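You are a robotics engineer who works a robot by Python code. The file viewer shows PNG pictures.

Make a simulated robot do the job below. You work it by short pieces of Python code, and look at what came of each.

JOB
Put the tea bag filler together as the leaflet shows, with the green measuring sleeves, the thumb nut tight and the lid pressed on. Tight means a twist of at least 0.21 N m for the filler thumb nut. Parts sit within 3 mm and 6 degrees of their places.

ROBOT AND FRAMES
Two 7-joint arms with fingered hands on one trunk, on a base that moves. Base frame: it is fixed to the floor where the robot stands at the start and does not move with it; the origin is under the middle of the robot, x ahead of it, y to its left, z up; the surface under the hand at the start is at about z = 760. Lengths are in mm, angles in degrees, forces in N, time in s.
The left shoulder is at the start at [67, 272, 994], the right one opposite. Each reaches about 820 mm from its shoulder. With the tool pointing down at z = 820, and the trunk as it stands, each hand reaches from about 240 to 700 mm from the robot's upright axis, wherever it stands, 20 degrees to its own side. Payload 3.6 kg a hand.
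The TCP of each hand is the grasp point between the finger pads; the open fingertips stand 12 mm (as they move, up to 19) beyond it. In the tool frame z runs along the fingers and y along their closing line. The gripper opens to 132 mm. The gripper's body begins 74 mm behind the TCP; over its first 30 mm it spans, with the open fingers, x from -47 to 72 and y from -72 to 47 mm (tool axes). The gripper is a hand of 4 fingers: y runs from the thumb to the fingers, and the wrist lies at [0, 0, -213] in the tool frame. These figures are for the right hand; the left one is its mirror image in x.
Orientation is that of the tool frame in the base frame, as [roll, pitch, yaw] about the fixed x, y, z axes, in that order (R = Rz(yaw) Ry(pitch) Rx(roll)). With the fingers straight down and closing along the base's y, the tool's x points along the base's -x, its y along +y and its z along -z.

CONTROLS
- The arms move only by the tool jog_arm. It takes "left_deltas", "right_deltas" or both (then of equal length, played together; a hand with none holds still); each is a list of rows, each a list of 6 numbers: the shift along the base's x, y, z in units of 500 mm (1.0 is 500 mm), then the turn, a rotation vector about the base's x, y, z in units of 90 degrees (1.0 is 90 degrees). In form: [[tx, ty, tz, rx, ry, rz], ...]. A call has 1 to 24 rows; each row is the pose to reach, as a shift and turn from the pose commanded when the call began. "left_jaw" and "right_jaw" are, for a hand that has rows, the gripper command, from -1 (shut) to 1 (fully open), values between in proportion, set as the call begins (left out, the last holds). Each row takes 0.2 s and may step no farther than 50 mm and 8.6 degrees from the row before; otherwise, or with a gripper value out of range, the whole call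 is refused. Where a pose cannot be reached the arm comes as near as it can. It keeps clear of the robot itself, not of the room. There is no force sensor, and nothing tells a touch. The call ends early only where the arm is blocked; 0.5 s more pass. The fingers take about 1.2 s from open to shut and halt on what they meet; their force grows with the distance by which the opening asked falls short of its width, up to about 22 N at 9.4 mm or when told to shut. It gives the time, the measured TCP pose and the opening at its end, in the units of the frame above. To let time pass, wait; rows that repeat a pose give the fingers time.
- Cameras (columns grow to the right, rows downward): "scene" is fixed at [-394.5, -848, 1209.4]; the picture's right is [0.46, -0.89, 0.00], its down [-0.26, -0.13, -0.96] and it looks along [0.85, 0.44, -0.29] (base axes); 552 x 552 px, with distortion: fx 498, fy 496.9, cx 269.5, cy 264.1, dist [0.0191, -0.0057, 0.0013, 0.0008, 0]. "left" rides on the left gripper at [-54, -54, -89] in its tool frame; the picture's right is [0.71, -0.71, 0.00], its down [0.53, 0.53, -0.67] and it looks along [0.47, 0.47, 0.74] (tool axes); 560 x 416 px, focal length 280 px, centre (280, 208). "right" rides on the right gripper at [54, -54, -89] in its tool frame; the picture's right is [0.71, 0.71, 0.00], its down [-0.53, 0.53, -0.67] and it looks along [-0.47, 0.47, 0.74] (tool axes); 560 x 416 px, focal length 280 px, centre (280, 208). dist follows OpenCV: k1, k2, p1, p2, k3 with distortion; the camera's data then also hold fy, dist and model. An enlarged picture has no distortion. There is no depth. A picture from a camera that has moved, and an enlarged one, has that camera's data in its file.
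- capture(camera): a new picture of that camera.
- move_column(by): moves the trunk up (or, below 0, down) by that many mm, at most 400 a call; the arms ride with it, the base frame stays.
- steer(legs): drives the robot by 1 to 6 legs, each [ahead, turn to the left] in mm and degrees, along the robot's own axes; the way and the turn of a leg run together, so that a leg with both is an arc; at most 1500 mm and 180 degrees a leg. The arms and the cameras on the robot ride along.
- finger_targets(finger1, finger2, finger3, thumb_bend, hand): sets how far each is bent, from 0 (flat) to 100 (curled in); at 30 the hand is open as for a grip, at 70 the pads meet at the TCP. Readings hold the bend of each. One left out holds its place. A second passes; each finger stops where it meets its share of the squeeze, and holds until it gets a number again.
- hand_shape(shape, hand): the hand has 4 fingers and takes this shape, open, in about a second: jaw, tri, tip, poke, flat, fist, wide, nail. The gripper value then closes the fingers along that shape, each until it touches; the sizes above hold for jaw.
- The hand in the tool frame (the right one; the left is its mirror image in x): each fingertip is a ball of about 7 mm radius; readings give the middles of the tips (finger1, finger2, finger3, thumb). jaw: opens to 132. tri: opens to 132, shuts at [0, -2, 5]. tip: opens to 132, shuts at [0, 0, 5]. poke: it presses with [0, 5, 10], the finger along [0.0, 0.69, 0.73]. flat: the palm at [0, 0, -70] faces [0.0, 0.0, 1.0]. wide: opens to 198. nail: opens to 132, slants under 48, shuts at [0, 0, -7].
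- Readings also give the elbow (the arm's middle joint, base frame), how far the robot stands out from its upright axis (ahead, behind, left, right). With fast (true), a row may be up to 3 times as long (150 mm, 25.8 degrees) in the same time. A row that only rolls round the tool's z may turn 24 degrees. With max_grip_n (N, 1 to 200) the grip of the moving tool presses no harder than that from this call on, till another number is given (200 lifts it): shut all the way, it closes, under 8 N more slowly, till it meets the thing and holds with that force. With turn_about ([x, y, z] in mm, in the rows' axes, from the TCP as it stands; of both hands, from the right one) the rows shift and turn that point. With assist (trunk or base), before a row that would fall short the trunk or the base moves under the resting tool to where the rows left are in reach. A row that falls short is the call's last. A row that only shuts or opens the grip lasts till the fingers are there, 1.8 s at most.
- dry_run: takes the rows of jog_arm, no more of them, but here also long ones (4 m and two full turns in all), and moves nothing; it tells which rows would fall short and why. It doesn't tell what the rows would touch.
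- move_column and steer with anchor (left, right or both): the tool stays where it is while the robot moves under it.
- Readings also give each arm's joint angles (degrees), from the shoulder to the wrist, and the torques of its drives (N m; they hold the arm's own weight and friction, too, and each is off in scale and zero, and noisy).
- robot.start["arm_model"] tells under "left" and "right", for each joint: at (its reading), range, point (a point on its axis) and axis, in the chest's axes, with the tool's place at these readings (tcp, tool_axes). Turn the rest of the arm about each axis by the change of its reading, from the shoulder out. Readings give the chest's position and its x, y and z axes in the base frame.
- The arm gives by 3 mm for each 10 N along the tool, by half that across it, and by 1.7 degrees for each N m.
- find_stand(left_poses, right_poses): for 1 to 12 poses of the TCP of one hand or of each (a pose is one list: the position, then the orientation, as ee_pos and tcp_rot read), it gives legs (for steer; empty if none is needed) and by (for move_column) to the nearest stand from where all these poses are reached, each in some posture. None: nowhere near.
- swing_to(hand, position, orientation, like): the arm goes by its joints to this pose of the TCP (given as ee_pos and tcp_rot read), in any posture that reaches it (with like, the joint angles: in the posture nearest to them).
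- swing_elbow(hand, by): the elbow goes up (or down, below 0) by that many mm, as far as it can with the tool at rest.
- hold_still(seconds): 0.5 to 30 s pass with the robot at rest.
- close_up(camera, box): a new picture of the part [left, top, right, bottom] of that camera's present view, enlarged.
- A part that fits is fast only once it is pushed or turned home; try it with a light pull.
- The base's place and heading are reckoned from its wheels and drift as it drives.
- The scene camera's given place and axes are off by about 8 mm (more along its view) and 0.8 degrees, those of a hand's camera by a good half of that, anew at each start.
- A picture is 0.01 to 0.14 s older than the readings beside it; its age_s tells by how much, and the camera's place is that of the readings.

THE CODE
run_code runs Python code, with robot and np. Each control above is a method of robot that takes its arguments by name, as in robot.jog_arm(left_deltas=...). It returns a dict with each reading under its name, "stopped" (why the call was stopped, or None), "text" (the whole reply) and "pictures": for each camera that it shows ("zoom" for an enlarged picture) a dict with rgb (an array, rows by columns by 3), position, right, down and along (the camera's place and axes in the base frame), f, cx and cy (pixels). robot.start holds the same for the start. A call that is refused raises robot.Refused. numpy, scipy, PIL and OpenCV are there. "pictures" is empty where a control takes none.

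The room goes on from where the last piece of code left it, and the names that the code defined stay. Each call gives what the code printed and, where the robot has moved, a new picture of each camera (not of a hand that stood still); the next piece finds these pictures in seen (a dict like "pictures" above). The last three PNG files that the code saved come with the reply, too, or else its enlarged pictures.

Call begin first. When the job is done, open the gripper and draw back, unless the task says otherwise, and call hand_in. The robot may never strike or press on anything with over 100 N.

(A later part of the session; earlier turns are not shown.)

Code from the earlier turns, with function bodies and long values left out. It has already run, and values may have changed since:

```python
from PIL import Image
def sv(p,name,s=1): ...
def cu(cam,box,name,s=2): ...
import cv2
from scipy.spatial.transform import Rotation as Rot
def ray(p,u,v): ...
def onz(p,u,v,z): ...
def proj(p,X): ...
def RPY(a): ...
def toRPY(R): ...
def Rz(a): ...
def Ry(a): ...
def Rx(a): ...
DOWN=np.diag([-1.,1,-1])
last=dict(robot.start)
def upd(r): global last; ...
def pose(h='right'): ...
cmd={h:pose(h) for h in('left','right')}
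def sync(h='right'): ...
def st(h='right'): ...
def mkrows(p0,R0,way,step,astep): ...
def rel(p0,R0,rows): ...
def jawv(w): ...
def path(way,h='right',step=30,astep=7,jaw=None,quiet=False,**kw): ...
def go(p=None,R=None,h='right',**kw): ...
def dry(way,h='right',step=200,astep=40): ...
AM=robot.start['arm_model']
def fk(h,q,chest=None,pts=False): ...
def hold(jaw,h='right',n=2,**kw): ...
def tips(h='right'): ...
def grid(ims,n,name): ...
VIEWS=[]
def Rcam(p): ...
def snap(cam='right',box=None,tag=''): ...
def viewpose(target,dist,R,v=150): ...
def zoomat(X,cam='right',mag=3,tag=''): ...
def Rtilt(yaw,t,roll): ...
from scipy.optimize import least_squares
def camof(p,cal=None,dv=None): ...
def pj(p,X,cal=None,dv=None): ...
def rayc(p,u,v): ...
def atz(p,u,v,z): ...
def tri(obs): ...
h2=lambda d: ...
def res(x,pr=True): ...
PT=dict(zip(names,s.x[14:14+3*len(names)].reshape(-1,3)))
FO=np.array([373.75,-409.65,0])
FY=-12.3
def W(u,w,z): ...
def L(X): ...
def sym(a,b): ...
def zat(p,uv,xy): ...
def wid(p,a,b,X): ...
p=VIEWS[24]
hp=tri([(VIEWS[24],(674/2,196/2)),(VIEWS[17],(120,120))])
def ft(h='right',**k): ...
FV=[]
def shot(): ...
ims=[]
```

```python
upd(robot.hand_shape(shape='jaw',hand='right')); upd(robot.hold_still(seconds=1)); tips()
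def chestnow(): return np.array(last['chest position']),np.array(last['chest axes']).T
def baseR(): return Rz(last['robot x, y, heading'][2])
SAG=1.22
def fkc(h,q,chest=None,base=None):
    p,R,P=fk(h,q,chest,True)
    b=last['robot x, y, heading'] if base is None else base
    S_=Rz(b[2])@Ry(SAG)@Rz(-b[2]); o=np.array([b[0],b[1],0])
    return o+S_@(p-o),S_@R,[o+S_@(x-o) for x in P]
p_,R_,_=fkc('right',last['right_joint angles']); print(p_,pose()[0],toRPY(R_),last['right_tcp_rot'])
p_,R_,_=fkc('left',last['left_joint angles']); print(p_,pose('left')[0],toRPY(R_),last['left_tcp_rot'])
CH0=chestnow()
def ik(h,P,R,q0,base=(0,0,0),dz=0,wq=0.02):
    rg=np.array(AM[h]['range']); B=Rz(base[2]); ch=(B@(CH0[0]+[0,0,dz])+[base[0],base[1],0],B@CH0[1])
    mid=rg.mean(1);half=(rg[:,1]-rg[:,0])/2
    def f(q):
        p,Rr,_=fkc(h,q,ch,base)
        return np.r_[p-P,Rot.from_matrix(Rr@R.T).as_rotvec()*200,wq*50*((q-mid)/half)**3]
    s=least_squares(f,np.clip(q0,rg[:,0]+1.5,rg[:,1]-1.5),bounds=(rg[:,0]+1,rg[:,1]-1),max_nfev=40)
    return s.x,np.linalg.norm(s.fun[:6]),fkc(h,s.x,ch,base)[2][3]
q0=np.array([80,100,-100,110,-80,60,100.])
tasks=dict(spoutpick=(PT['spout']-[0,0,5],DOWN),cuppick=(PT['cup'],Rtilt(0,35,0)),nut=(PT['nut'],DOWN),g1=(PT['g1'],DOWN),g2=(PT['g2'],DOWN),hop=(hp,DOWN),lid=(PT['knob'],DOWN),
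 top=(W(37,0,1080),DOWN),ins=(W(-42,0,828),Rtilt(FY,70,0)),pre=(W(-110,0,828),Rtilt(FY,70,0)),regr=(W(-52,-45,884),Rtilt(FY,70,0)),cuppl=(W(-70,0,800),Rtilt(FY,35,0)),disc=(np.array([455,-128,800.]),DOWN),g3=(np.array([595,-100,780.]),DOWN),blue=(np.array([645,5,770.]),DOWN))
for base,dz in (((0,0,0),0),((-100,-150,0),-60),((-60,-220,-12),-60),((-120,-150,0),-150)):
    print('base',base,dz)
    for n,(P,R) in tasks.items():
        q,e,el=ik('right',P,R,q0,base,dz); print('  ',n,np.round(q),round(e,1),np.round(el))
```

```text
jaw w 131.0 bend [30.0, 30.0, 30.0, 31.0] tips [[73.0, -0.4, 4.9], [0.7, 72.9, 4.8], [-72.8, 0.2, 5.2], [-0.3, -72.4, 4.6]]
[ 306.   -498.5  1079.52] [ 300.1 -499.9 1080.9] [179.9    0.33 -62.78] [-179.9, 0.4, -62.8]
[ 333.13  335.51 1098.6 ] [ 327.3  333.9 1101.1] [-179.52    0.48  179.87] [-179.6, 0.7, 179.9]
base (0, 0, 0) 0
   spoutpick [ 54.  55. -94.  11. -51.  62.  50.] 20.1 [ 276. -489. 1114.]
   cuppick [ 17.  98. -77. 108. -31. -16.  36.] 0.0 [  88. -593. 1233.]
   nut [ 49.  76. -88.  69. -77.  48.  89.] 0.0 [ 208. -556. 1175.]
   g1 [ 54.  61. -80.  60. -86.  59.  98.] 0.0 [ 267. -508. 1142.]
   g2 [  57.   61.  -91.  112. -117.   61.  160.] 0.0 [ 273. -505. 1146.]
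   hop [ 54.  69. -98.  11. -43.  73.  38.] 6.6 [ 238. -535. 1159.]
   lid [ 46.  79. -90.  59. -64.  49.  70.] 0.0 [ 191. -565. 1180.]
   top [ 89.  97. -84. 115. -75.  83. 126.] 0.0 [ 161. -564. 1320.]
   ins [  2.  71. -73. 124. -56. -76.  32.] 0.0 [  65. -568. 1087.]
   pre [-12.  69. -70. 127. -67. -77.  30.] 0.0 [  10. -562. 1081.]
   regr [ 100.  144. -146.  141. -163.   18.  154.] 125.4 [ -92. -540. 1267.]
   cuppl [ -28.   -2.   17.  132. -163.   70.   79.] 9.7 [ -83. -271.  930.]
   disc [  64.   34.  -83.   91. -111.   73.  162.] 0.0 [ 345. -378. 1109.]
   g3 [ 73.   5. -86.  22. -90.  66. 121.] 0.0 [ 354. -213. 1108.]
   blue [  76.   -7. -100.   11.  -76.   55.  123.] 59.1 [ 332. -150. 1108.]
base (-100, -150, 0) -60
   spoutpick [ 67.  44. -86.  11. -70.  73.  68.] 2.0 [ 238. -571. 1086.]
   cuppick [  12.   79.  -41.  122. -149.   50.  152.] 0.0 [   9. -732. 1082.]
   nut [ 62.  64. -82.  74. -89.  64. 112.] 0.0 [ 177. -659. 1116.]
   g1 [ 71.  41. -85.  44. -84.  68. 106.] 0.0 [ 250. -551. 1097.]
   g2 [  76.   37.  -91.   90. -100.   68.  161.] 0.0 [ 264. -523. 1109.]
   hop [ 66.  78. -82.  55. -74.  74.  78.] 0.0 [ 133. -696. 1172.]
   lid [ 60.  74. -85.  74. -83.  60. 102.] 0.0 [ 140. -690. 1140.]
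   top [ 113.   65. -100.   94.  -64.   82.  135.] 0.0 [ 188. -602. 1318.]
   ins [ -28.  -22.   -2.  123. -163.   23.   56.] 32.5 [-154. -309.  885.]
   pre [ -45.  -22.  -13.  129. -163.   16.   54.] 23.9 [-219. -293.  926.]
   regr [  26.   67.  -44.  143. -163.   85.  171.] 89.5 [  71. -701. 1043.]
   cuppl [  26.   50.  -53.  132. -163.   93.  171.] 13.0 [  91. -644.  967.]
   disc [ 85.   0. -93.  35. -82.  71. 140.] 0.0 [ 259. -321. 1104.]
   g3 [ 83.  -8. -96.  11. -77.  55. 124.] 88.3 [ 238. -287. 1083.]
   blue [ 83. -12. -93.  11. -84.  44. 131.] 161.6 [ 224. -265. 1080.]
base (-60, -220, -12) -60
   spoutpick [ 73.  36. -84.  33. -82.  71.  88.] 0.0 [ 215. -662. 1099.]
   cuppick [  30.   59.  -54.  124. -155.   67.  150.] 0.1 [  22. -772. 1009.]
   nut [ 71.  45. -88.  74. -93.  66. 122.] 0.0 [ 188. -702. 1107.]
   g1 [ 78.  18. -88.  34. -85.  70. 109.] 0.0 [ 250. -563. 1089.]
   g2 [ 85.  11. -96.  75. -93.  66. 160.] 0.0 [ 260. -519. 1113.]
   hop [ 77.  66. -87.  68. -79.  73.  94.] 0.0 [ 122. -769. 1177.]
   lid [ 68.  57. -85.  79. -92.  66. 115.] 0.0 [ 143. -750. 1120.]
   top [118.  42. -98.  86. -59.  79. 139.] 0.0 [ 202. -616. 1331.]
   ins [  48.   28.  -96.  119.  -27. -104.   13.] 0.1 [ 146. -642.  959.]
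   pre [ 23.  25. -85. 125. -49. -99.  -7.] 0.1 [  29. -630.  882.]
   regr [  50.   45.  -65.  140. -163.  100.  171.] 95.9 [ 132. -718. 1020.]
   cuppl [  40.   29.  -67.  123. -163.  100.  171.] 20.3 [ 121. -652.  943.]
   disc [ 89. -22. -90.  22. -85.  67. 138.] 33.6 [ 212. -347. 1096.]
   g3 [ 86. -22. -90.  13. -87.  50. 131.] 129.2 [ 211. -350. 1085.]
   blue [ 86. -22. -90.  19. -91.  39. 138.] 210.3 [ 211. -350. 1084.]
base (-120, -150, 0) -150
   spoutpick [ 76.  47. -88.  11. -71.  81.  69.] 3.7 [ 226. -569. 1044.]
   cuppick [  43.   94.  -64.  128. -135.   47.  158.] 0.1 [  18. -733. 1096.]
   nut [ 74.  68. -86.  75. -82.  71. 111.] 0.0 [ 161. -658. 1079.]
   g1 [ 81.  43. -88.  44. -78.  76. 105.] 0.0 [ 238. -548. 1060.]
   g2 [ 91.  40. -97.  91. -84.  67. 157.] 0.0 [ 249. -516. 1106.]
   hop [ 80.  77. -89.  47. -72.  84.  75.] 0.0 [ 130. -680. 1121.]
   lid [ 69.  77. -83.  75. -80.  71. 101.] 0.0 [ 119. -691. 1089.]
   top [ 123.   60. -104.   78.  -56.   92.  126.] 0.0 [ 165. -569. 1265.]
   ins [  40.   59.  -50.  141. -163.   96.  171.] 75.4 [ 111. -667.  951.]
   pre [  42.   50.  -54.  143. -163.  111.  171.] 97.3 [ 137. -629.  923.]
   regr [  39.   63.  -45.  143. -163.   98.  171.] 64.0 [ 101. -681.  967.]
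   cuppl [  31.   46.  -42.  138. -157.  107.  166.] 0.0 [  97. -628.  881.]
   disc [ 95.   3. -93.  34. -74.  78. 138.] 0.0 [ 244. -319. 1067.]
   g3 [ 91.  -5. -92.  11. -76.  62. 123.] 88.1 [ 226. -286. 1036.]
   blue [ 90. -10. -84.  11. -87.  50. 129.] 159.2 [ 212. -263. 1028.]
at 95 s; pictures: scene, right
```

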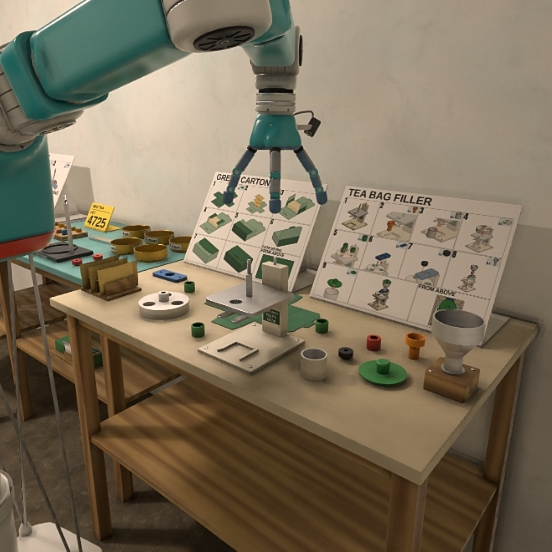

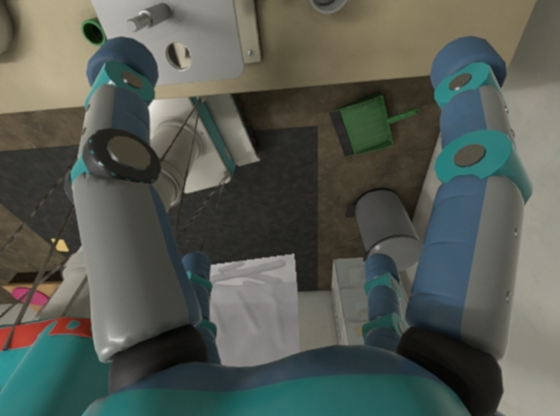

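```python
from scipy.ndimage import map_coordinates, gaussian_filter
def basis(a):
    a=np.array(a,float);a/=np.linalg.norm(a); e1=np.cross([0,1,0],a) if abs(a[1])<0.9 else np.cross([1,0,0],a); e1/=np.linalg.norm(e1); return e1,np.cross(a,e1),a
def circ(c,r,a=(0,0,1),n=72,t0=0,t1=360):
    e1,e2,_=basis(a); t=np.radians(np.linspace(t0,t1,n)); return np.array(c,float)+r*(np.outer(np.cos(t),e1)+np.outer(np.sin(t),e2))
def arc(p,c,r,a=(0,0,1),half=85,far=False,n=36):
    e1,e2,_=basis(a); d=camof(p)[0]-c; t=np.degrees(np.arctan2(d@e2,d@e1))+(180 if far else 0); return circ(c,r,a,n,t-half,t+half)
def sil(p,c0,c1,r,n=14):
    a=(np.array(c1,float)-c0);a/=np.linalg.norm(a); d=camof(p)[0]-c0; d=d-(d@a)*a; D=np.linalg.norm(d); d/=D; e=np.cross(a,d); cs=min(r/D,.999); sn=np.sqrt(1-cs*cs)
    return [np.linspace(c0+r*(cs*d+s*sn*e),c1+r*(cs*d+s*sn*e),n) for s in(1,-1)]
def seg(a,b,n=20): return np.linspace(np.array(a,float),np.array(b,float),n)
def overlay(p,curves,name=None,s=2,col=(255,0,255),pts=None,flip=False,gain=1.0):
    im=cv2.resize(np.clip(p['rgb']*gain,0,255).astype('uint8'),None,fx=s,fy=s,interpolation=cv2.INTER_CUBIC)
    for c in curves:
        uv=pj(p,c)*s-0.5
        for q in uv:
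            if np.abs(q).max()<1e4: cv2.circle(im,tuple(int(round(v*16)) for v in q),14,col,-1,cv2.LINE_AA,4)
    if pts is not None:
        for q in pts: cv2.circle(im,tuple(int(round((v*s-.5)*16)) for v in q),14,(0,255,255),-1,cv2.LINE_AA,4)
    if flip: im=im[::-1,::-1]
    if name: Image.fromarray(im).save(name)
    return im
def edges(p,curves,rng,thr=3.0):
    if 'sm' not in p: p['sm']=gaussian_filter(np.sqrt(p['rgb'].astype(float))*16,(1,1,0))
    im=p['sm'];H,Wd=im.shape[:2]; Q=[];N=[];Wt=[]
    for c in curves:
        uv=pj(p,c); t=np.gradient(uv,axis=0); t/=np.linalg.norm(t,axis=1)[:,None]+1e-9; n=np.c_[-t[:,1],t[:,0]]
        s=np.arange(-rng-1,rng+1.01,0.25)
        prof=0
        for k in(-1.5,0,1.5):
            G=uv[:,None]+n[:,None]*s[None,:,None]+t[:,None]*k-0.5
            prof=prof+np.stack([map_coordinates(im[...,ch],[G[...,1],G[...,0]],order=1,mode='nearest') for ch in range(3)],-1)/3
        g=np.linalg.norm(prof[:,8:]-prof[:,:-8],axis=2)/2; ss=s[4:-4]
        pk=np.zeros_like(g,bool); pk[:,1:-1]=(g[:,1:-1]>=g[:,2:])&(g[:,1:-1]>=g[:,:-2])
        sc=np.sqrt(g)*pk*np.exp(-0.5*(ss/(rng*0.7))**2)*(g>thr); j=sc.argmax(1)
        ok=(sc.max(1)>0)&(uv[:,0]>3)&(uv[:,1]>3)&(uv[:,0]<Wd-3)&(uv[:,1]<H-3)
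        if 'mask' in p: ok&=p['mask'](uv)
        Q.append(uv+n*ss[j][:,None]);N.append(n);Wt.append(ok*1.0)
    return np.vstack(Q),np.vstack(N),np.concatenate(Wt)
def efit(views,model,x0,sig,rngs=(8,5,3,2),thr=3.0,verbose=True):
    x0=np.array(x0,float);x=x0.copy();sig=np.array(sig,float)
    for rng in rngs:
        E=[edges(p,model(x,p),rng,thr) for p in views]
        def f(x): return np.concatenate([((pj(p,np.vstack(model(x,p)))-Q)*N).sum(1)*w for p,(Q,N,w) in zip(views,E)])
        s=least_squares(lambda x:np.r_[f(x),(x-x0)/sig],x,loss='cauchy',f_scale=max(rng/4,0.6)); x=s.x
    r=f(x);w=np.concatenate([e[2] for e in E])>0
    if verbose: print('fit',x,'inl %d/%d'%((np.abs(r[w])<1).sum(),len(w)),'med %.2f'%np.median(np.abs(r[w])))
    return x
def framecurves(x=(0,0,0),p=None):
    cv=[circ(W(-37.5,0,870.5),12),circ(W(0,0,943),3.75,n=16),circ(W(0,0,914.8),6,n=24),circ(W(76.4,0,931.4),3,n=12)]
    cv+=[seg(W(-63.3,-50,z),W(-63.3,50,z)) for z in(870.5,862.7)]+[seg(W(-50,s*62,870.5),W(54,s*62,870.5)) for s in(1,-1)]
    for s in(1,-1):
        for z in(845.5,841.2): cv+=[seg(W(-64,s*13.3,z),W(-64,s*23.5,z),6),seg(W(-64,s*23.5,z),W(-35,s*23.5,z),10),seg(W(-64,s*13.3,z),W(-50,s*10.5,z),6),seg(W(-50,s*10.5,z),W(-30,s*10.5,z),8)]
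        cv+=[seg(W(-60.2,s*30.5,772.4),W(-8,s*30.5,772.4)),seg(W(-46,s*23.7,772.4),W(-14,s*23.7,772.4),12),seg(W(-60.2,s*27,772.4),W(-46,s*23.7,772.4),6)]
    cv+=[seg(W(-74.2,-69,766),W(-74.2,69,766),40),seg(W(-14,-23,772.4),W(-14,23,772.4))]
    return [c+np.array(x[:3]) for c in cv]
r=upd(robot.move_column(by=-100)); sync('right'); sync('left'); st(); print(last['chest position'])
SP=PT['spout'].copy()
r=dry([(np.array([420,-640,990]),Rz(90)@DOWN),(SP+[0,0,100],Rz(90)@DOWN),(SP+[0,0,-5],Rz(90)@DOWN)],step=50)
```

```text
right t 96.6 pos [299.8, -499.1, 982.0] rot [-179.9, 0.5, -62.9] w 131.3 q [55.2, 125.2, -59.4, 125.2, -67.2, 73.2, -10.5] stop None
[30.9, -1.0, 1118.5]
right hand would fall short: row 7, 8, 9, 10 (row 7: the arm is stretched; short by 9.0 mm and 0.0 degrees; the last pose is in reach with the trunk moved by -100.0 mm; with assist the robot looks for a place from which the rows are in reach)
right fingertips at the last pose, as now bent (base frame): [[488.0, -777.0, 792.0], [415.0, -704.0, 792.0], [488.0, -632.0, 792.0], [561.0, -704.0, 792.0]]
at 97 s; pictures: scene, right, left
```

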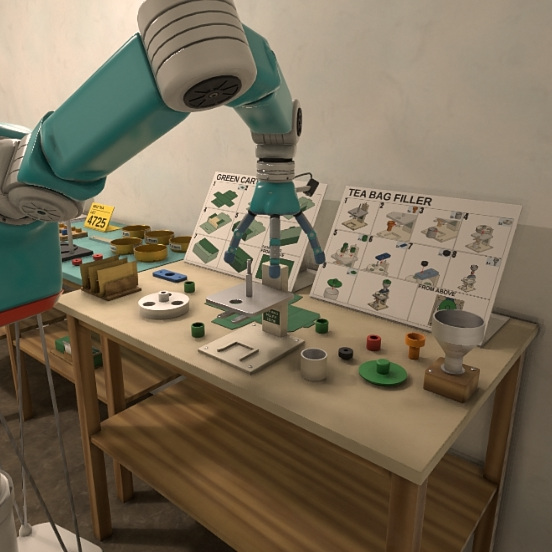

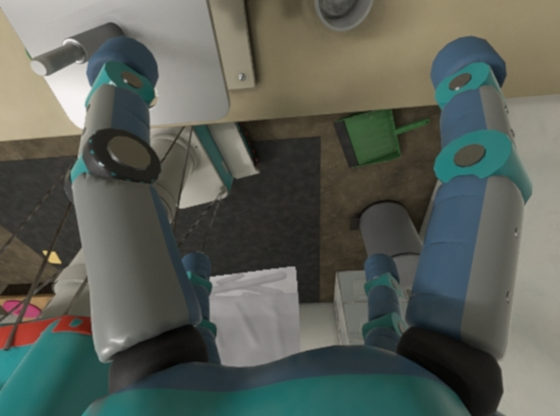

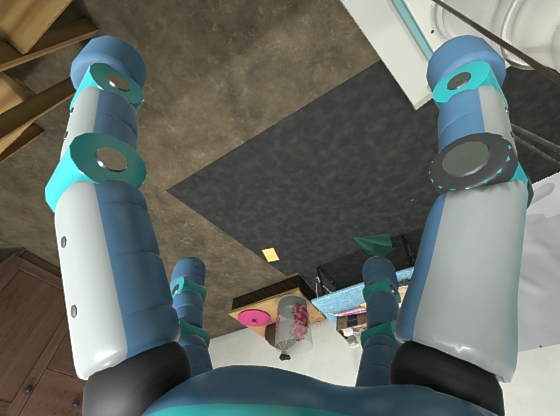

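```python
r=path([(np.array([320,-530,1010]),Rz(100)@DOWN),(np.array([430,-640,980]),Rz(90)@DOWN)],jaw=jawv(60))
r=upd(robot.move_column(by=-130,anchor='both')); print(r['stopped']); sync('right'); sync('left'); st(); st('left'); print(last['chest position'])
r=dry([(SP+[0,0,130],Rz(90)@DOWN),(SP+[0,0,-5],Rz(90)@DOWN)],step=50)
```

```text
right t 98.8 pos [429.2, -641.2, 979.7] rot [179.8, -0.1, -89.8] w 60.5 q [56.9, 96.8, -53.3, 73.8, -79.2, 91.2, -6.8] stop None
None
right t 101.4 pos [430.0, -641.9, 980.8] rot [180.0, -0.2, -89.9] w 61.0 q [78.4, 98.1, -48.1, 65.6, -85.1, 112.9, -9.9] stop None
left t 101.4 pos [327.7, 335.8, 1000.5] rot [-179.6, 0.5, 180.0] w 132.1 q [99.7, 98.7, -50.6, 126.7, -52.6, 106.6, -30.2] stop None
[45.2, -0.1, 987.5]
right hand would fall short: row 2 (row 2: the arm is stretched; short by 13.0 mm and 0.0 degrees; another posture of the arm reaches the last pose; with assist the robot looks for a place from which the rows are in reach)
right fingertips at the last pose, as now bent (base frame): [[488.0, -738.0, 791.0], [451.0, -702.0, 791.0], [488.0, -666.0, 791.0], [525.0, -702.0, 791.0]]
at 101 s; pictures: scene, right
```

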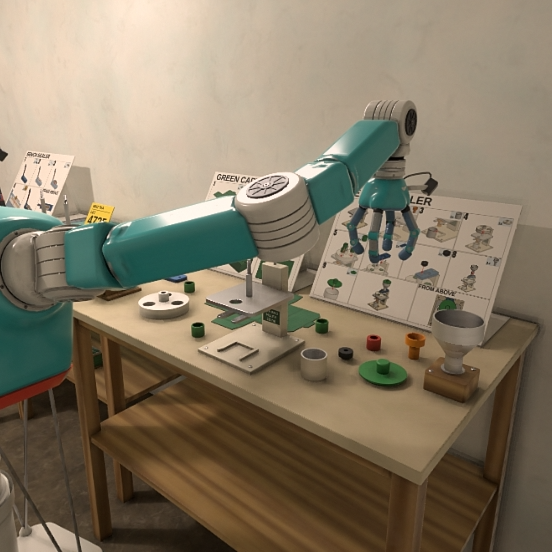

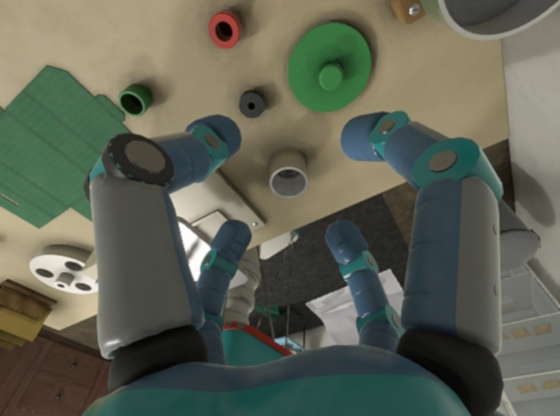

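```python
r=upd(robot.move_column(by=80,anchor='both')); print(r['stopped']); sync('right'); sync('left'); st(); print(last['chest position'],last['right_elbow'])
def lean(az,t): return Rz(az)@Ry(-t)@Rz(-az)
for t in (5,8):
    Rs=lean(-45,t)@Rz(90)@DOWN
    r=dry([(SP+[0,0,130],Rs),(SP+[0,0,-4],Rs)],step=40)
```

```text
None
right t 103.4 pos [431.5, -641.5, 977.4] rot [179.8, -0.3, -89.8] w 61.0 q [63.1, 97.9, -50.7, 71.7, -80.3, 98.7, -7.6] stop None
[35.8, -0.5, 1068.4] [131.0, -575.9, 1145.7]
every row is in reach
right fingertips at the last pose, as now bent (base frame): [[487.0, -739.0, 798.0], [450.0, -703.0, 793.0], [487.0, -667.0, 793.0], [524.0, -703.0, 798.0]]
every row is in reach
right fingertips at the last pose, as now bent (base frame): [[487.0, -739.0, 799.0], [450.0, -703.0, 792.0], [487.0, -667.0, 792.0], [524.0, -703.0, 800.0]]
at 103 s; pictures: scene
```

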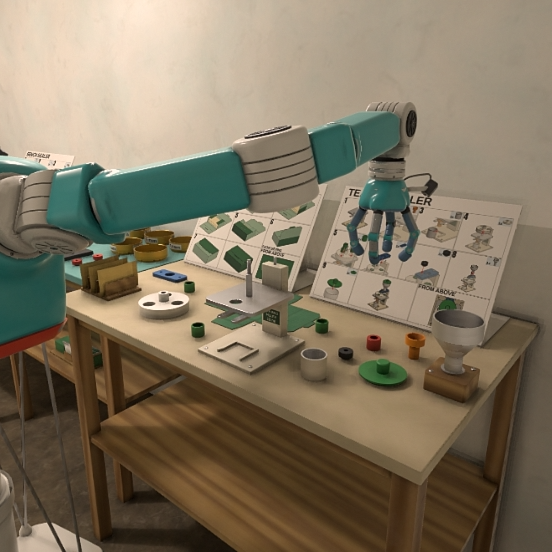

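```python
def err(P,R,h='right'):
    p,Rm=pose(h); return np.array(P)-p,np.degrees(Rot.from_matrix(R@Rm.T).as_rotvec())
def fine(P,R=None,h='right',tol=0.5,n=2,quiet=False,**kw):
    if R is None: R=cmd[h][1]
    P=np.array(P,float)
    r=go(P,R,h,quiet=True,**kw)
    if r['stopped'] or 'short' in r['text']: st(h); return r
    for i in range(n):
        e,a=err(P,R,h)
        if np.linalg.norm(e)<tol and np.linalg.norm(a)<0.35: break
        if np.linalg.norm(e)>6: print('!! large error',e,a); break
        sync(h); r=go(P,R,h,quiet=True)
    if not quiet: st(h); print('  err',*err(P,R,h))
    return r
Rs=lean(-45,6)@Rz(90)@DOWN
go(SP+[0,0,130],Rs,quiet=True); fine(SP+[0,0,35],Rs)
p,z=zoomat(SP-[0,0,10],mag=2.5,tag='spout')
def spoutm(x,p):
    c=np.array(x[:3]); a=np.array([x[3],x[4],57.3]);a/=np.linalg.norm(a)
    return [circ(c,18,a),circ(c,14.5,a),arc(p,c-15*a,18,a,half=75)]+sil(p,c-2*a,c-14*a,18,8)
x=efit([z,VIEWS[24]],spoutm,np.r_[SP,0,0],[3,3,2,.01,.01])
overlay(z,spoutm(x,z),'a.png')
```

```text
right t 107.9 pos [490.9, -702.2, 837.5] rot [-175.4, -4.4, -89.7] w 61.0 q [55.1, 81.6, -53.0, 49.8, -88.8, 79.6, -19.8] stop None
  err [-3.19  0.2   0.48] [ 0.16  0.35 -0.48]
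fit [ 488.41 -702.33  802.27   -0.     -0.  ] inl 242/392 med 0.45
at 108 s; pictures: scene, right, a.png
```

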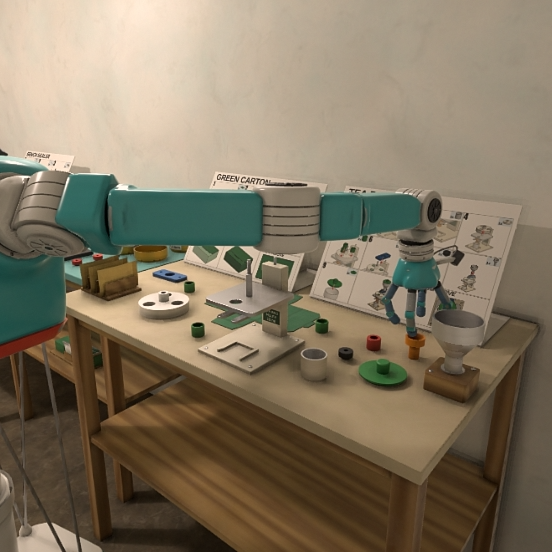

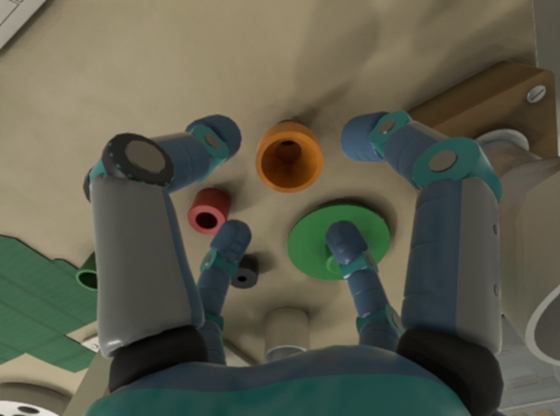

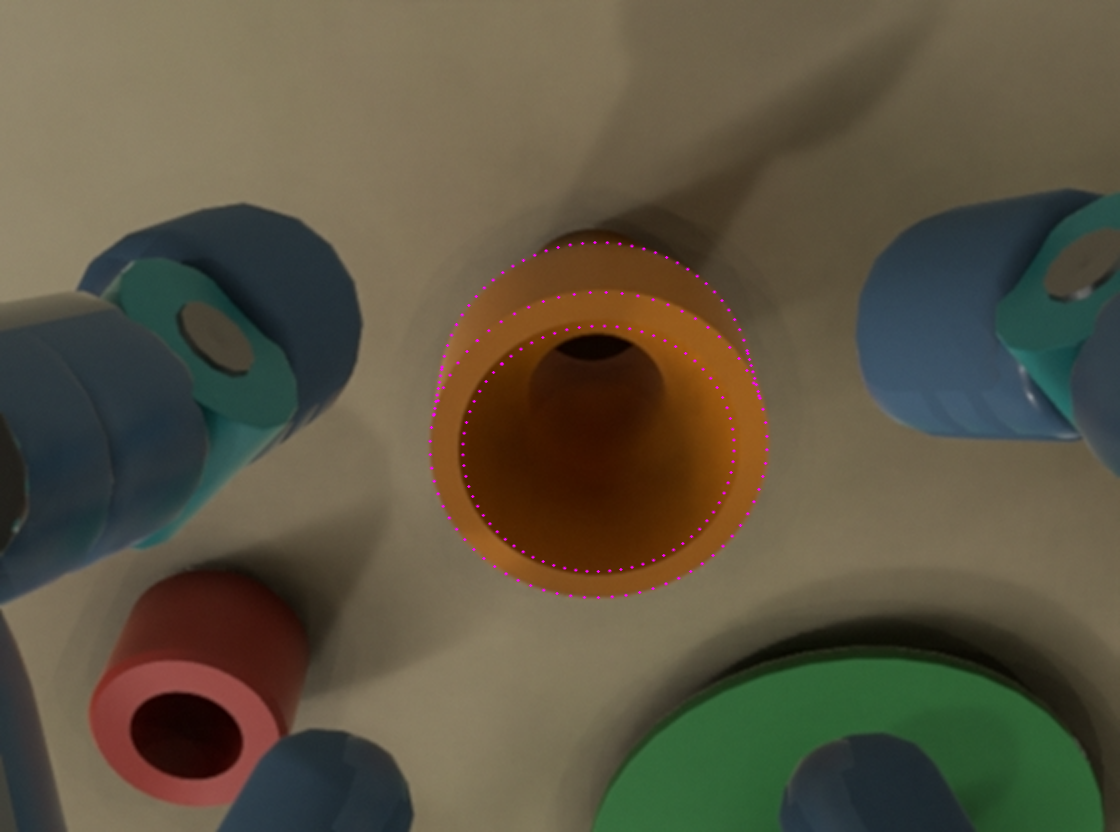

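```python
SP=x[:3].copy()
def spoutm(x,p):
    c=np.array(x[:3]); a=np.array([x[3],x[4],57.3]);a/=np.linalg.norm(a)
    return [circ(c,18,a),circ(c,15,a),arc(p,c-15*a,18,a,half=75)]+sil(p,c-2*a,c-14*a,18,8)
P=SP+[0,0,35]
upd(robot.hold_still(seconds=1)); print(*err(P,Rs))
for i in range(3):
    sync(); go(P,Rs,quiet=True); print(last['t'],*err(P,Rs),last['chest position']); upd(robot.hold_still(seconds=1)); print('   ',*err(P,Rs),last['chest position'])
```

```text
[-2.49 -0.33 -0.33] [ 0.16  0.35 -0.48]
109.4 [1.51 0.47 1.07] [-0.34 -0.15 -0.05] [35.8, -0.4, 1068.4]
    [ 1.21 -0.03  0.87] [-0.34 -0.15 -0.15] [35.8, -0.3, 1068.4]
110.8 [ 1.51 -0.13 -1.43] [ 0.26 -0.15  0.25] [35.8, -0.3, 1068.5]
    [ 1.61  0.27 -1.53] [ 0.26 -0.15  0.25] [35.8, -0.3, 1068.4]
112.3 [-0.49 -0.43  1.37] [-0.14 -0.05  0.25] [36.0, -0.3, 1068.4]
    [-0.49 -0.73  1.47] [-0.14 -0.05  0.25] [35.9, -0.3, 1068.4]
at 113 s; pictures: scene
```

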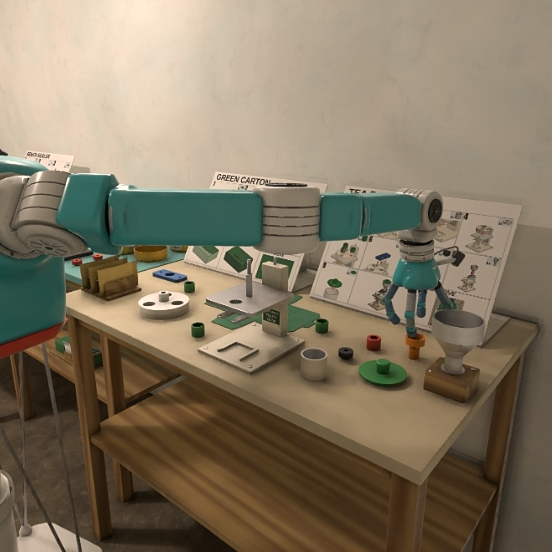

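```python
def nudge(d,h='right',**kw): return go(cmd[h][0]+np.array(d,float),None,h,quiet=True,**kw)
def fine(P,R=None,h='right',tol=0.6,n=4,quiet=False,gain=0.55,**kw):
    if R is None: R=cmd[h][1]
    P=np.array(P,float)
    r=go(P,R,h,quiet=True,**kw)
    if r['stopped'] or 'short' in r['text']: st(h); return r
    for i in range(n):
        e,a=err(P,R,h)
        if np.linalg.norm(e)<tol: break
        if np.linalg.norm(e)>7: print('!! large error',e,a); break
        r=nudge(e*gain,h); cmd[h]=(P.copy(),cmd[h][1])
    if not quiet: st(h); print('  err',*err(P,R,h))
    return r
G=SP-[0,0,7.5]-5*Rs[:,2]
fine(G+[0,0,12],Rs,step=12); fine(G,Rs,step=6)
p,z=zoomat(SP,mag=2.5,tag='spout'); a=overlay(z,spoutm(np.r_[SP,0,0],z),s=1)
r=hold(-1,n=3,max_grip_n=10); tips(); st()
p,z=zoomat(SP,mag=2.5,tag='spout'); b=overlay(z,spoutm(np.r_[SP,0,0],z),s=1)
grid([a,b],2,'a.png')
```

```text
right t 116.2 pos [486.9, -702.5, 812.4] rot [-175.7, -4.1, -90.3] w 61.0 q [53.1, 79.8, -53.2, 48.3, -88.6, 77.3, -19.6] stop None
  err [ 1.14  0.54 -0.66] [-0.14  0.05  0.14]
right t 118.6 pos [487.7, -702.1, 800.8] rot [-175.7, -4.1, -90.3] w 61.0 q [52.6, 78.5, -53.4, 46.8, -88.7, 76.2, -20.3] stop None
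  err [ 0.34  0.14 -1.06] [-0.14  0.05  0.14]
jaw w 33.3 bend [61.0, 62.0, 61.0, 59.0] tips [[23.0, 0.7, 4.7], [0.4, 21.2, 5.2], [-22.4, 0.0, 4.9], [0.6, -23.3, 4.1]]
right t 120.8 pos [488.0, -702.4, 800.6] rot [-175.7, -4.1, -90.3] w 33.3 q [52.4, 78.7, -53.3, 47.3, -88.7, 76.2, -20.0] stop None
at 121 s; pictures: scene, right, a.png
```

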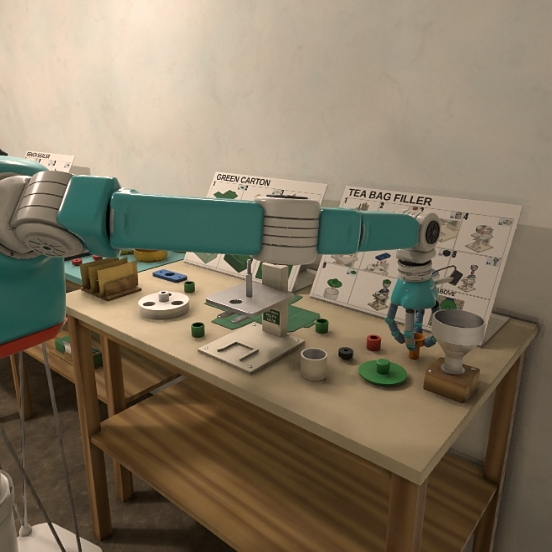

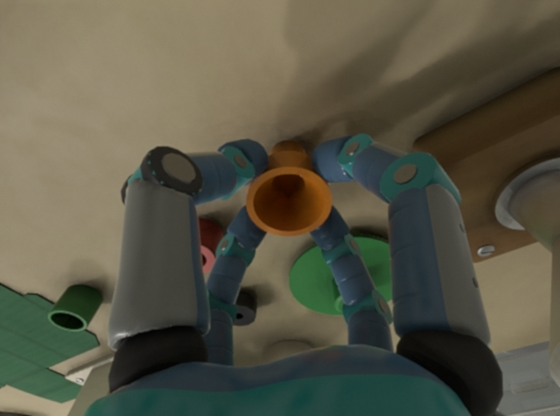

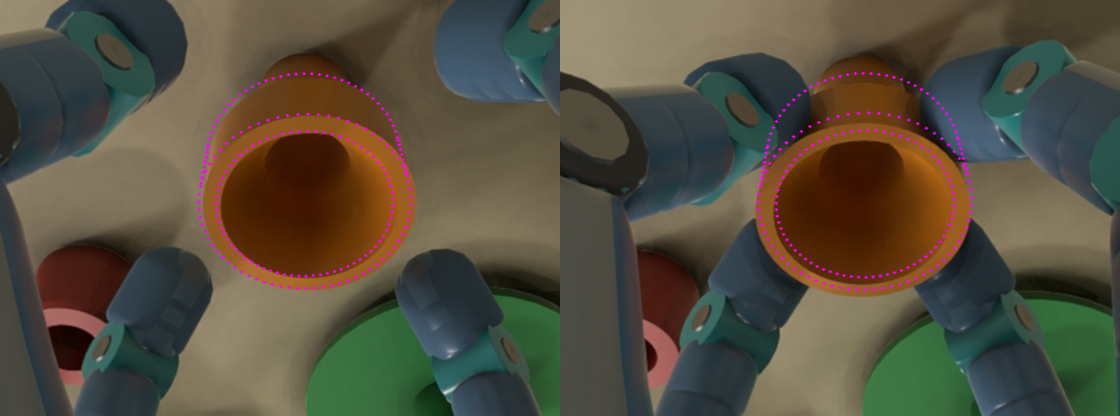

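```python
nudge([0,0,20],step=8); r=nudge([0,0,140]); st(); tips()
tp,tR=pose(); c0=tp+tR@(Rs.T@(SP-G))
p,z=zoomat(c0,mag=3,tag='spoutheld')
def spoutm2(x,p):
    c=np.array(x[:3]); a=np.array([x[3],x[4],57.3]);a/=np.linalg.norm(a)
    return [circ(c,18,a),circ(c,15,a),arc(p,c-15*a,18,a,half=18,n=14),arc(p,c-44*a,10,a,half=55,n=24)]
x=efit([z],spoutm2,np.r_[c0,0,0],[3,3,3,6,6],rngs=(14,10,6,3,2)); print(x[:3]-c0)
overlay(z,spoutm2(x,z),'a.png',s=1.5)
```

```text
right t 124.0 pos [489.3, -702.7, 959.6] rot [-175.8, -4.2, -90.3] w 0.2 q [71.1, 84.3, -53.8, 45.1, -92.9, 94.8, -22.0] stop None
jaw w 0.2 bend [69.0, 68.0, 69.0, 70.0] tips [[6.9, 0.2, 6.1], [-0.1, 8.1, 7.0], [-6.9, -0.4, 7.4], [0.6, -9.5, 6.1]]
fit [ 491.87 -703.15  964.62    2.31    5.05] inl 28/182 med 0.77
[ 2.2  -0.08  2.49]
at 124 s; pictures: scene, right, a.png
```

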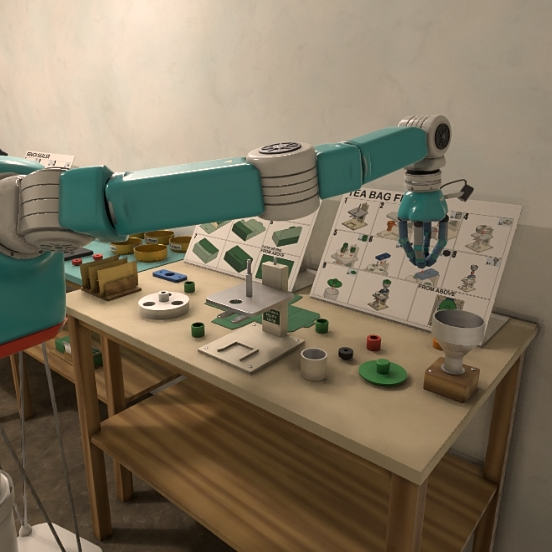

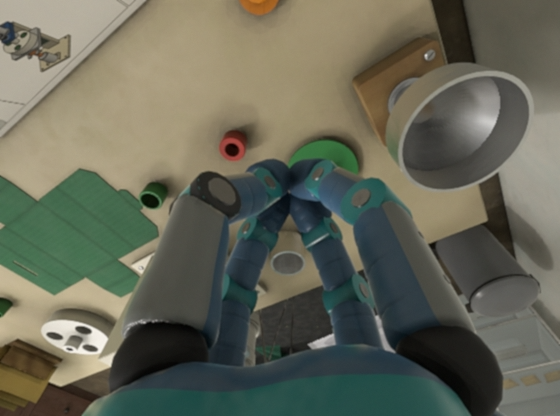

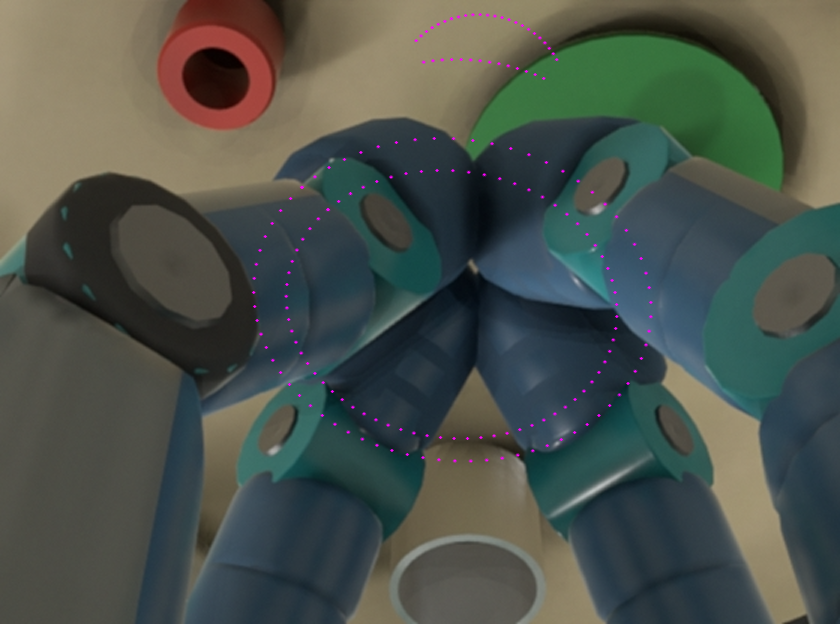

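```python
hold(1,n=3,max_grip_n=200)
a=snap('scene',[400,295,492,387],'fell')
r=dry([(cmd['right'][0]+[-30,30,0],lean(-45,6)@Rz(0)@DOWN)],step=40,astep=10)
go(cmd['right'][0]+[-30,30,0],lean(-45,6)@Rz(0)@DOWN)
go(None,lean(-45,6)@Rz(-60)@DOWN)
p,z=zoomat(np.array([540,-740,770.]),mag=2,tag='fell')
sv(a,'a.png',1.3); sv(z,'b.png',1.5)
```

```text
every row is in reach
right fingertips at the last pose, as now bent (base frame): [[385.0, -673.0, 949.0], [458.0, -601.0, 949.0], [531.0, -673.0, 960.0], [458.0, -744.0, 960.0]]
right t 128.7 pos [457.8, -672.7, 958.4] rot [-175.3, 3.8, -180.0] w 130.9 q [62.3, 94.1, -50.7, 65.9, -86.6, 92.9, 79.2] stop None
right t 130.8 pos [458.5, -671.4, 958.8] rot [178.9, 5.6, 119.9] w 130.9 q [61.9, 93.9, -50.0, 65.5, -86.6, 93.2, 138.9] stop None
at 131 s; pictures: scene, right, a.png, b.png
```

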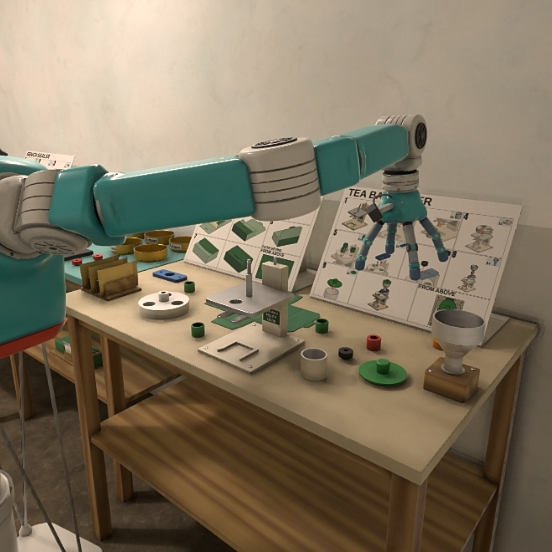

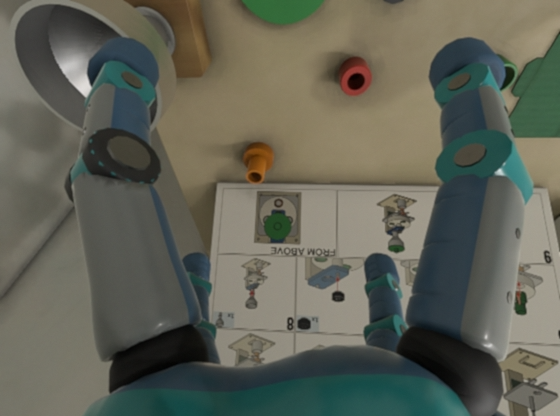

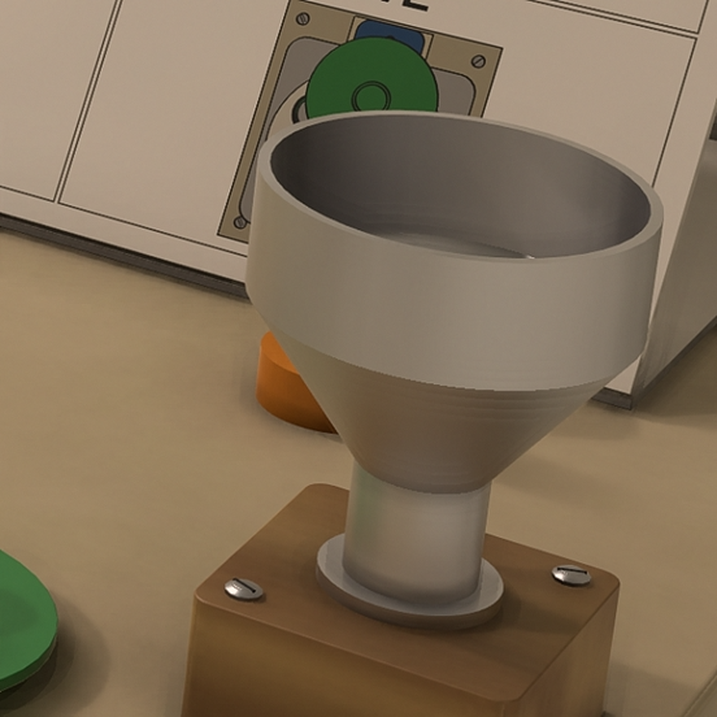

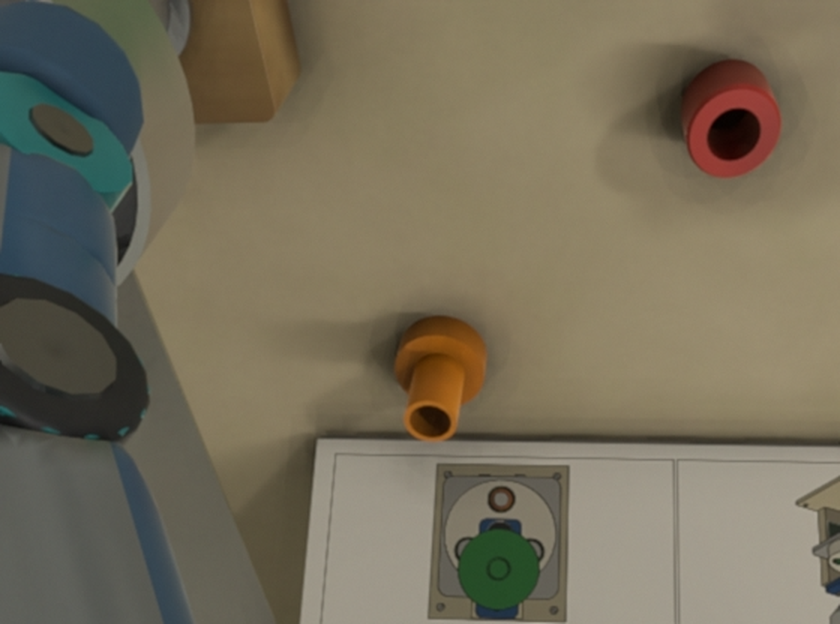

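```python
def ballc(p,c,r):
    d=camof(p)[0]-c; return circ(c,r,d/np.linalg.norm(d),n=40)
def tipballs(p,tipsr,tcp=None,r=7):
    tp,tR=p['tcp'] if tcp is None else tcp; return [ballc(p,tp+tR@np.array(t),r) for t in tipsr]
for v in VIEWS[-10:]: print(v['id'],v['tag'],v['t'])
zz=[v for v in VIEWS if v['tag']=='spout']
T1=[[23.0,0.7,4.7],[0.4,21.2,5.2],[-22.4,0.0,4.9],[0.6,-23.3,4.1]]
x=efit([zz[-1]],spoutm2,np.r_[SP,0,0],[3,3,3,6,6],rngs=(14,10,6,3,2)); print(x[:3]-SP)
a=overlay(zz[-1],tipballs(zz[-1],T1)+spoutm2(x,zz[-1]),s=1.5)
T0=[[36.8,0,5],[0,36.8,5],[-36.8,0,5],[0,-36.8,5]]
b=overlay(zz[-2],tipballs(zz[-2],T0),s=1.5)
grid([a,b],2,'a.png')
sp2=atz(z,430/1.5,420/1.5,803); print(sp2)
```

```text
46 spout 107.9
47 spout_full 118.6
48 spout 118.6
49 spout_full 120.8
50 spout 120.8
51 spoutheld_full 124.0
52 spoutheld 124.0
53 fell 125.6
54 fell_full 130.8
55 fell 130.8
fit [ 488.02 -701.4   803.54   -0.67    0.91] inl 153/182 med 0.25
[-0.39  0.93  1.27]
[ 563.58 -745.03  803.  ]
at 131 s; pictures: a.png
```

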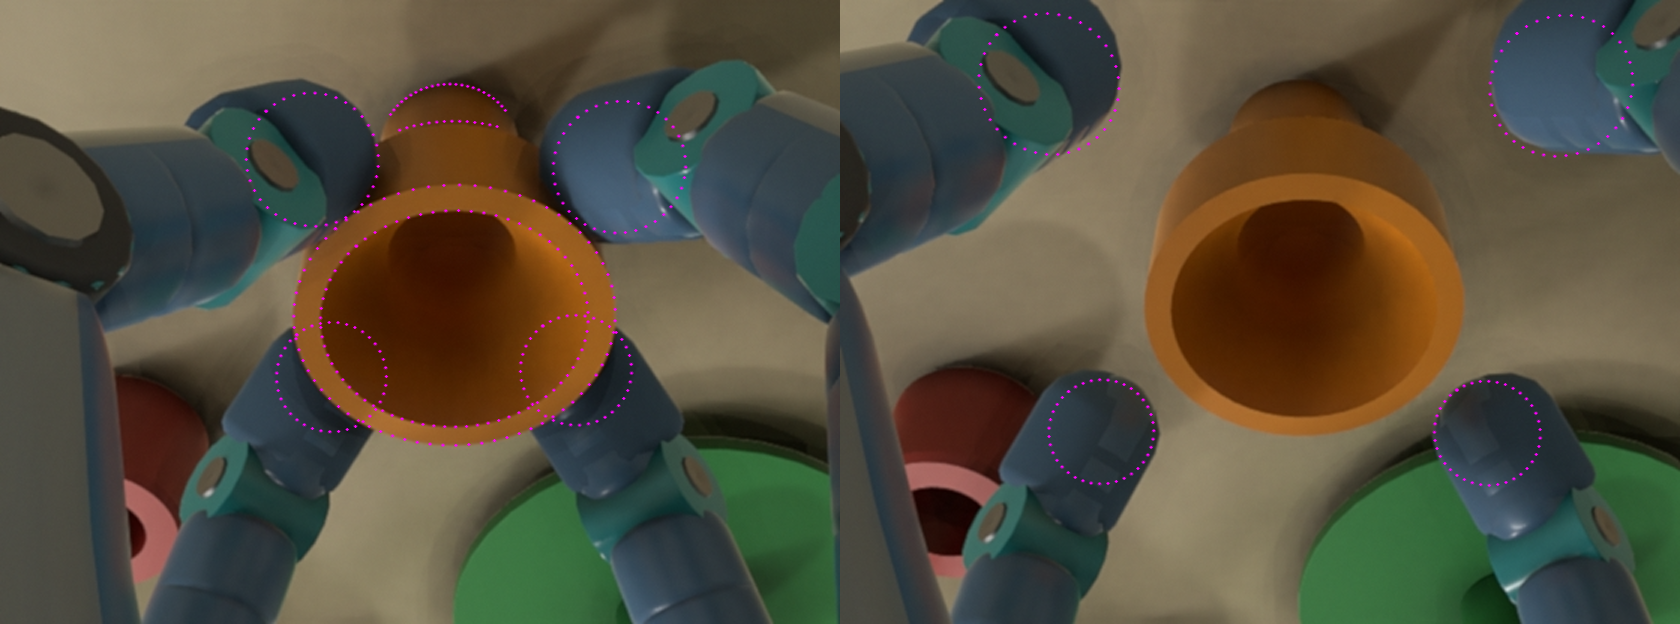

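```python
z=VIEWS[55]
for uv in((320,438),(800,446)): print('leaflet edge',atz(z,uv[0]/1.5,uv[1]/1.5,762))
def spoutinv(x,p):
    c=np.array(x[:3]); a=np.array([x[3],x[4],57.3]);a/=np.linalg.norm(a)
    return [circ(c,10,a,n=48),circ(c,7.5,a,n=40),arc(p,c-44*a,18,a,half=75),arc(p,c-30*a,18,a,half=110)]+sil(p,c-2*a,c-24*a,10,10)
x=efit([z],spoutinv,np.r_[sp2,0,0],[3,3,.5,.01,.01]); SP2=x[:3].copy()
overlay(z,spoutinv(x,z),'a.png',s=1.5)
for tl in (24,28):
    Rp=Rtilt(-40,tl,0); G=SP2-[0,0,11]-5*Rp[:,2]
    r=dry([(G+[-30,30,90],Rp),(G+[0,0,40],Rp),(G,Rp)],step=40,astep=10)
```

```text
leaflet edge [ 594.78 -814.25  762.  ]
leaflet edge [ 643.9  -605.47  762.  ]
fit [ 564.26 -745.1   803.22   -0.      0.  ] inl 159/180 med 0.25
right hand would fall short: row 6 (row 6: the arm is stretched; short by 30.0 mm and 0.0 degrees; the last pose is in reach with the trunk moved by -50.0 mm; with assist the robot looks for a place from which the rows are in reach)
right fingertips at the last pose, as now bent (base frame): [[513.0, -702.0, 763.0], [611.0, -690.0, 792.0], [615.0, -788.0, 822.0], [518.0, -800.0, 792.0]]
every row is in reach
right fingertips at the last pose, as now bent (base frame): [[515.0, -704.0, 758.0], [610.0, -690.0, 792.0], [613.0, -787.0, 826.0], [518.0, -800.0, 792.0]]
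at 131 s; pictures: scene, a.png
```

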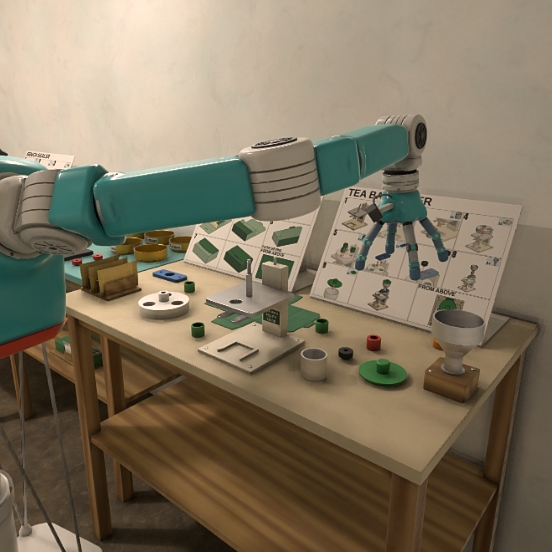

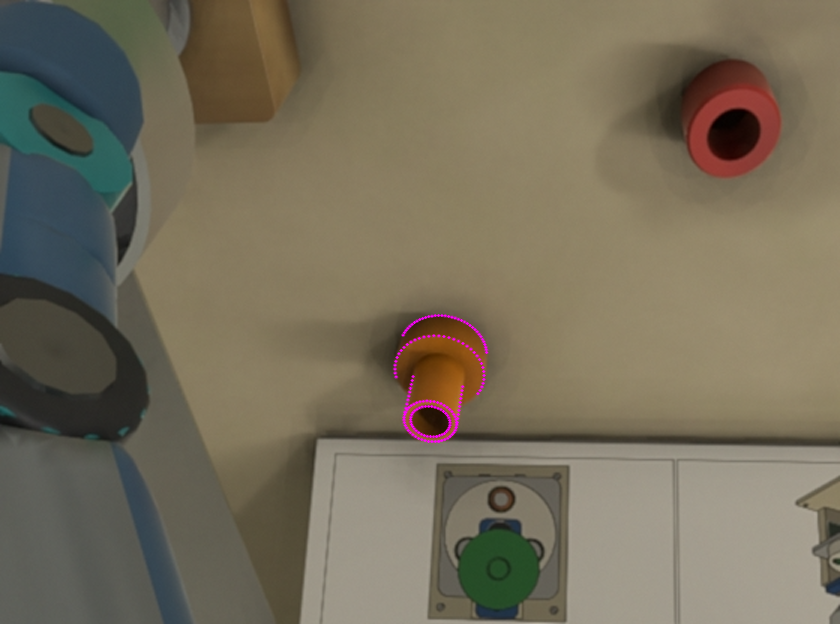

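```python
def ftw(h='right',n=4,**k):
    key=dict(finger1=0,finger2=1,finger3=2,thumb_bend=3)
    for i in range(n):
        b0=list(last[h+'_bend']); upd(robot.finger_targets(hand=h,**k)); b=last[h+'_bend']
        if max(abs(b[key[a]]-v) for a,v in k.items())<=2 or max(abs(np.array(b)-b0))<=1: break
    tips(h)
hold(jawv(66))
ftw(finger1=50,finger3=50,finger2=54,thumb_bend=54)
Rp=Rtilt(-40,30,180); G=SP2-[0,0,11]-5*Rp[:,2]
way=[(np.array([460,-670,960]),Rtilt(-40,10,60)),(np.array([490,-680,940]),Rtilt(-40,25,179)),(G+[0,0,70],Rp)]
r=dry(way+[(G,Rp)],step=40,astep=12)
if 'every row' in r['text']:
    path(way); fine(G+[0,0,38],Rp,step=12)
    p,z=zoomat(SP2,mag=2.5,tag='inv'); x=efit([z],spoutinv,np.r_[SP2,0,0],[3,3,.5,.01,.01]); overlay(z,spoutinv(x,z),'a.png',s=1.5)
```

```text
fingers w 36.4 bend [50.0, 54.0, 50.0, 53.0] tips [[39.9, 0.5, 4.6], [-0.2, 33.7, 5.3], [-39.1, 0.5, 4.9], [0.0, -32.9, 5.5]]
right hand would fall short: row 16, 17, 18, 19, 20, 21, 22, 23 (row 16: joint 6, 7 at its end (1 is at the shoulder); short by 1.0 mm and 114.0 degrees; another posture of the arm reaches the last pose; with assist the robot looks for a place from which the rows are in reach)
right fingertips at the last pose, as now bent (base frame): [[591.0, -768.0, 812.0], [542.0, -771.0, 792.0], [538.0, -724.0, 772.0], [585.0, -720.0, 792.0]]
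at 134 s; pictures: scene, right
```

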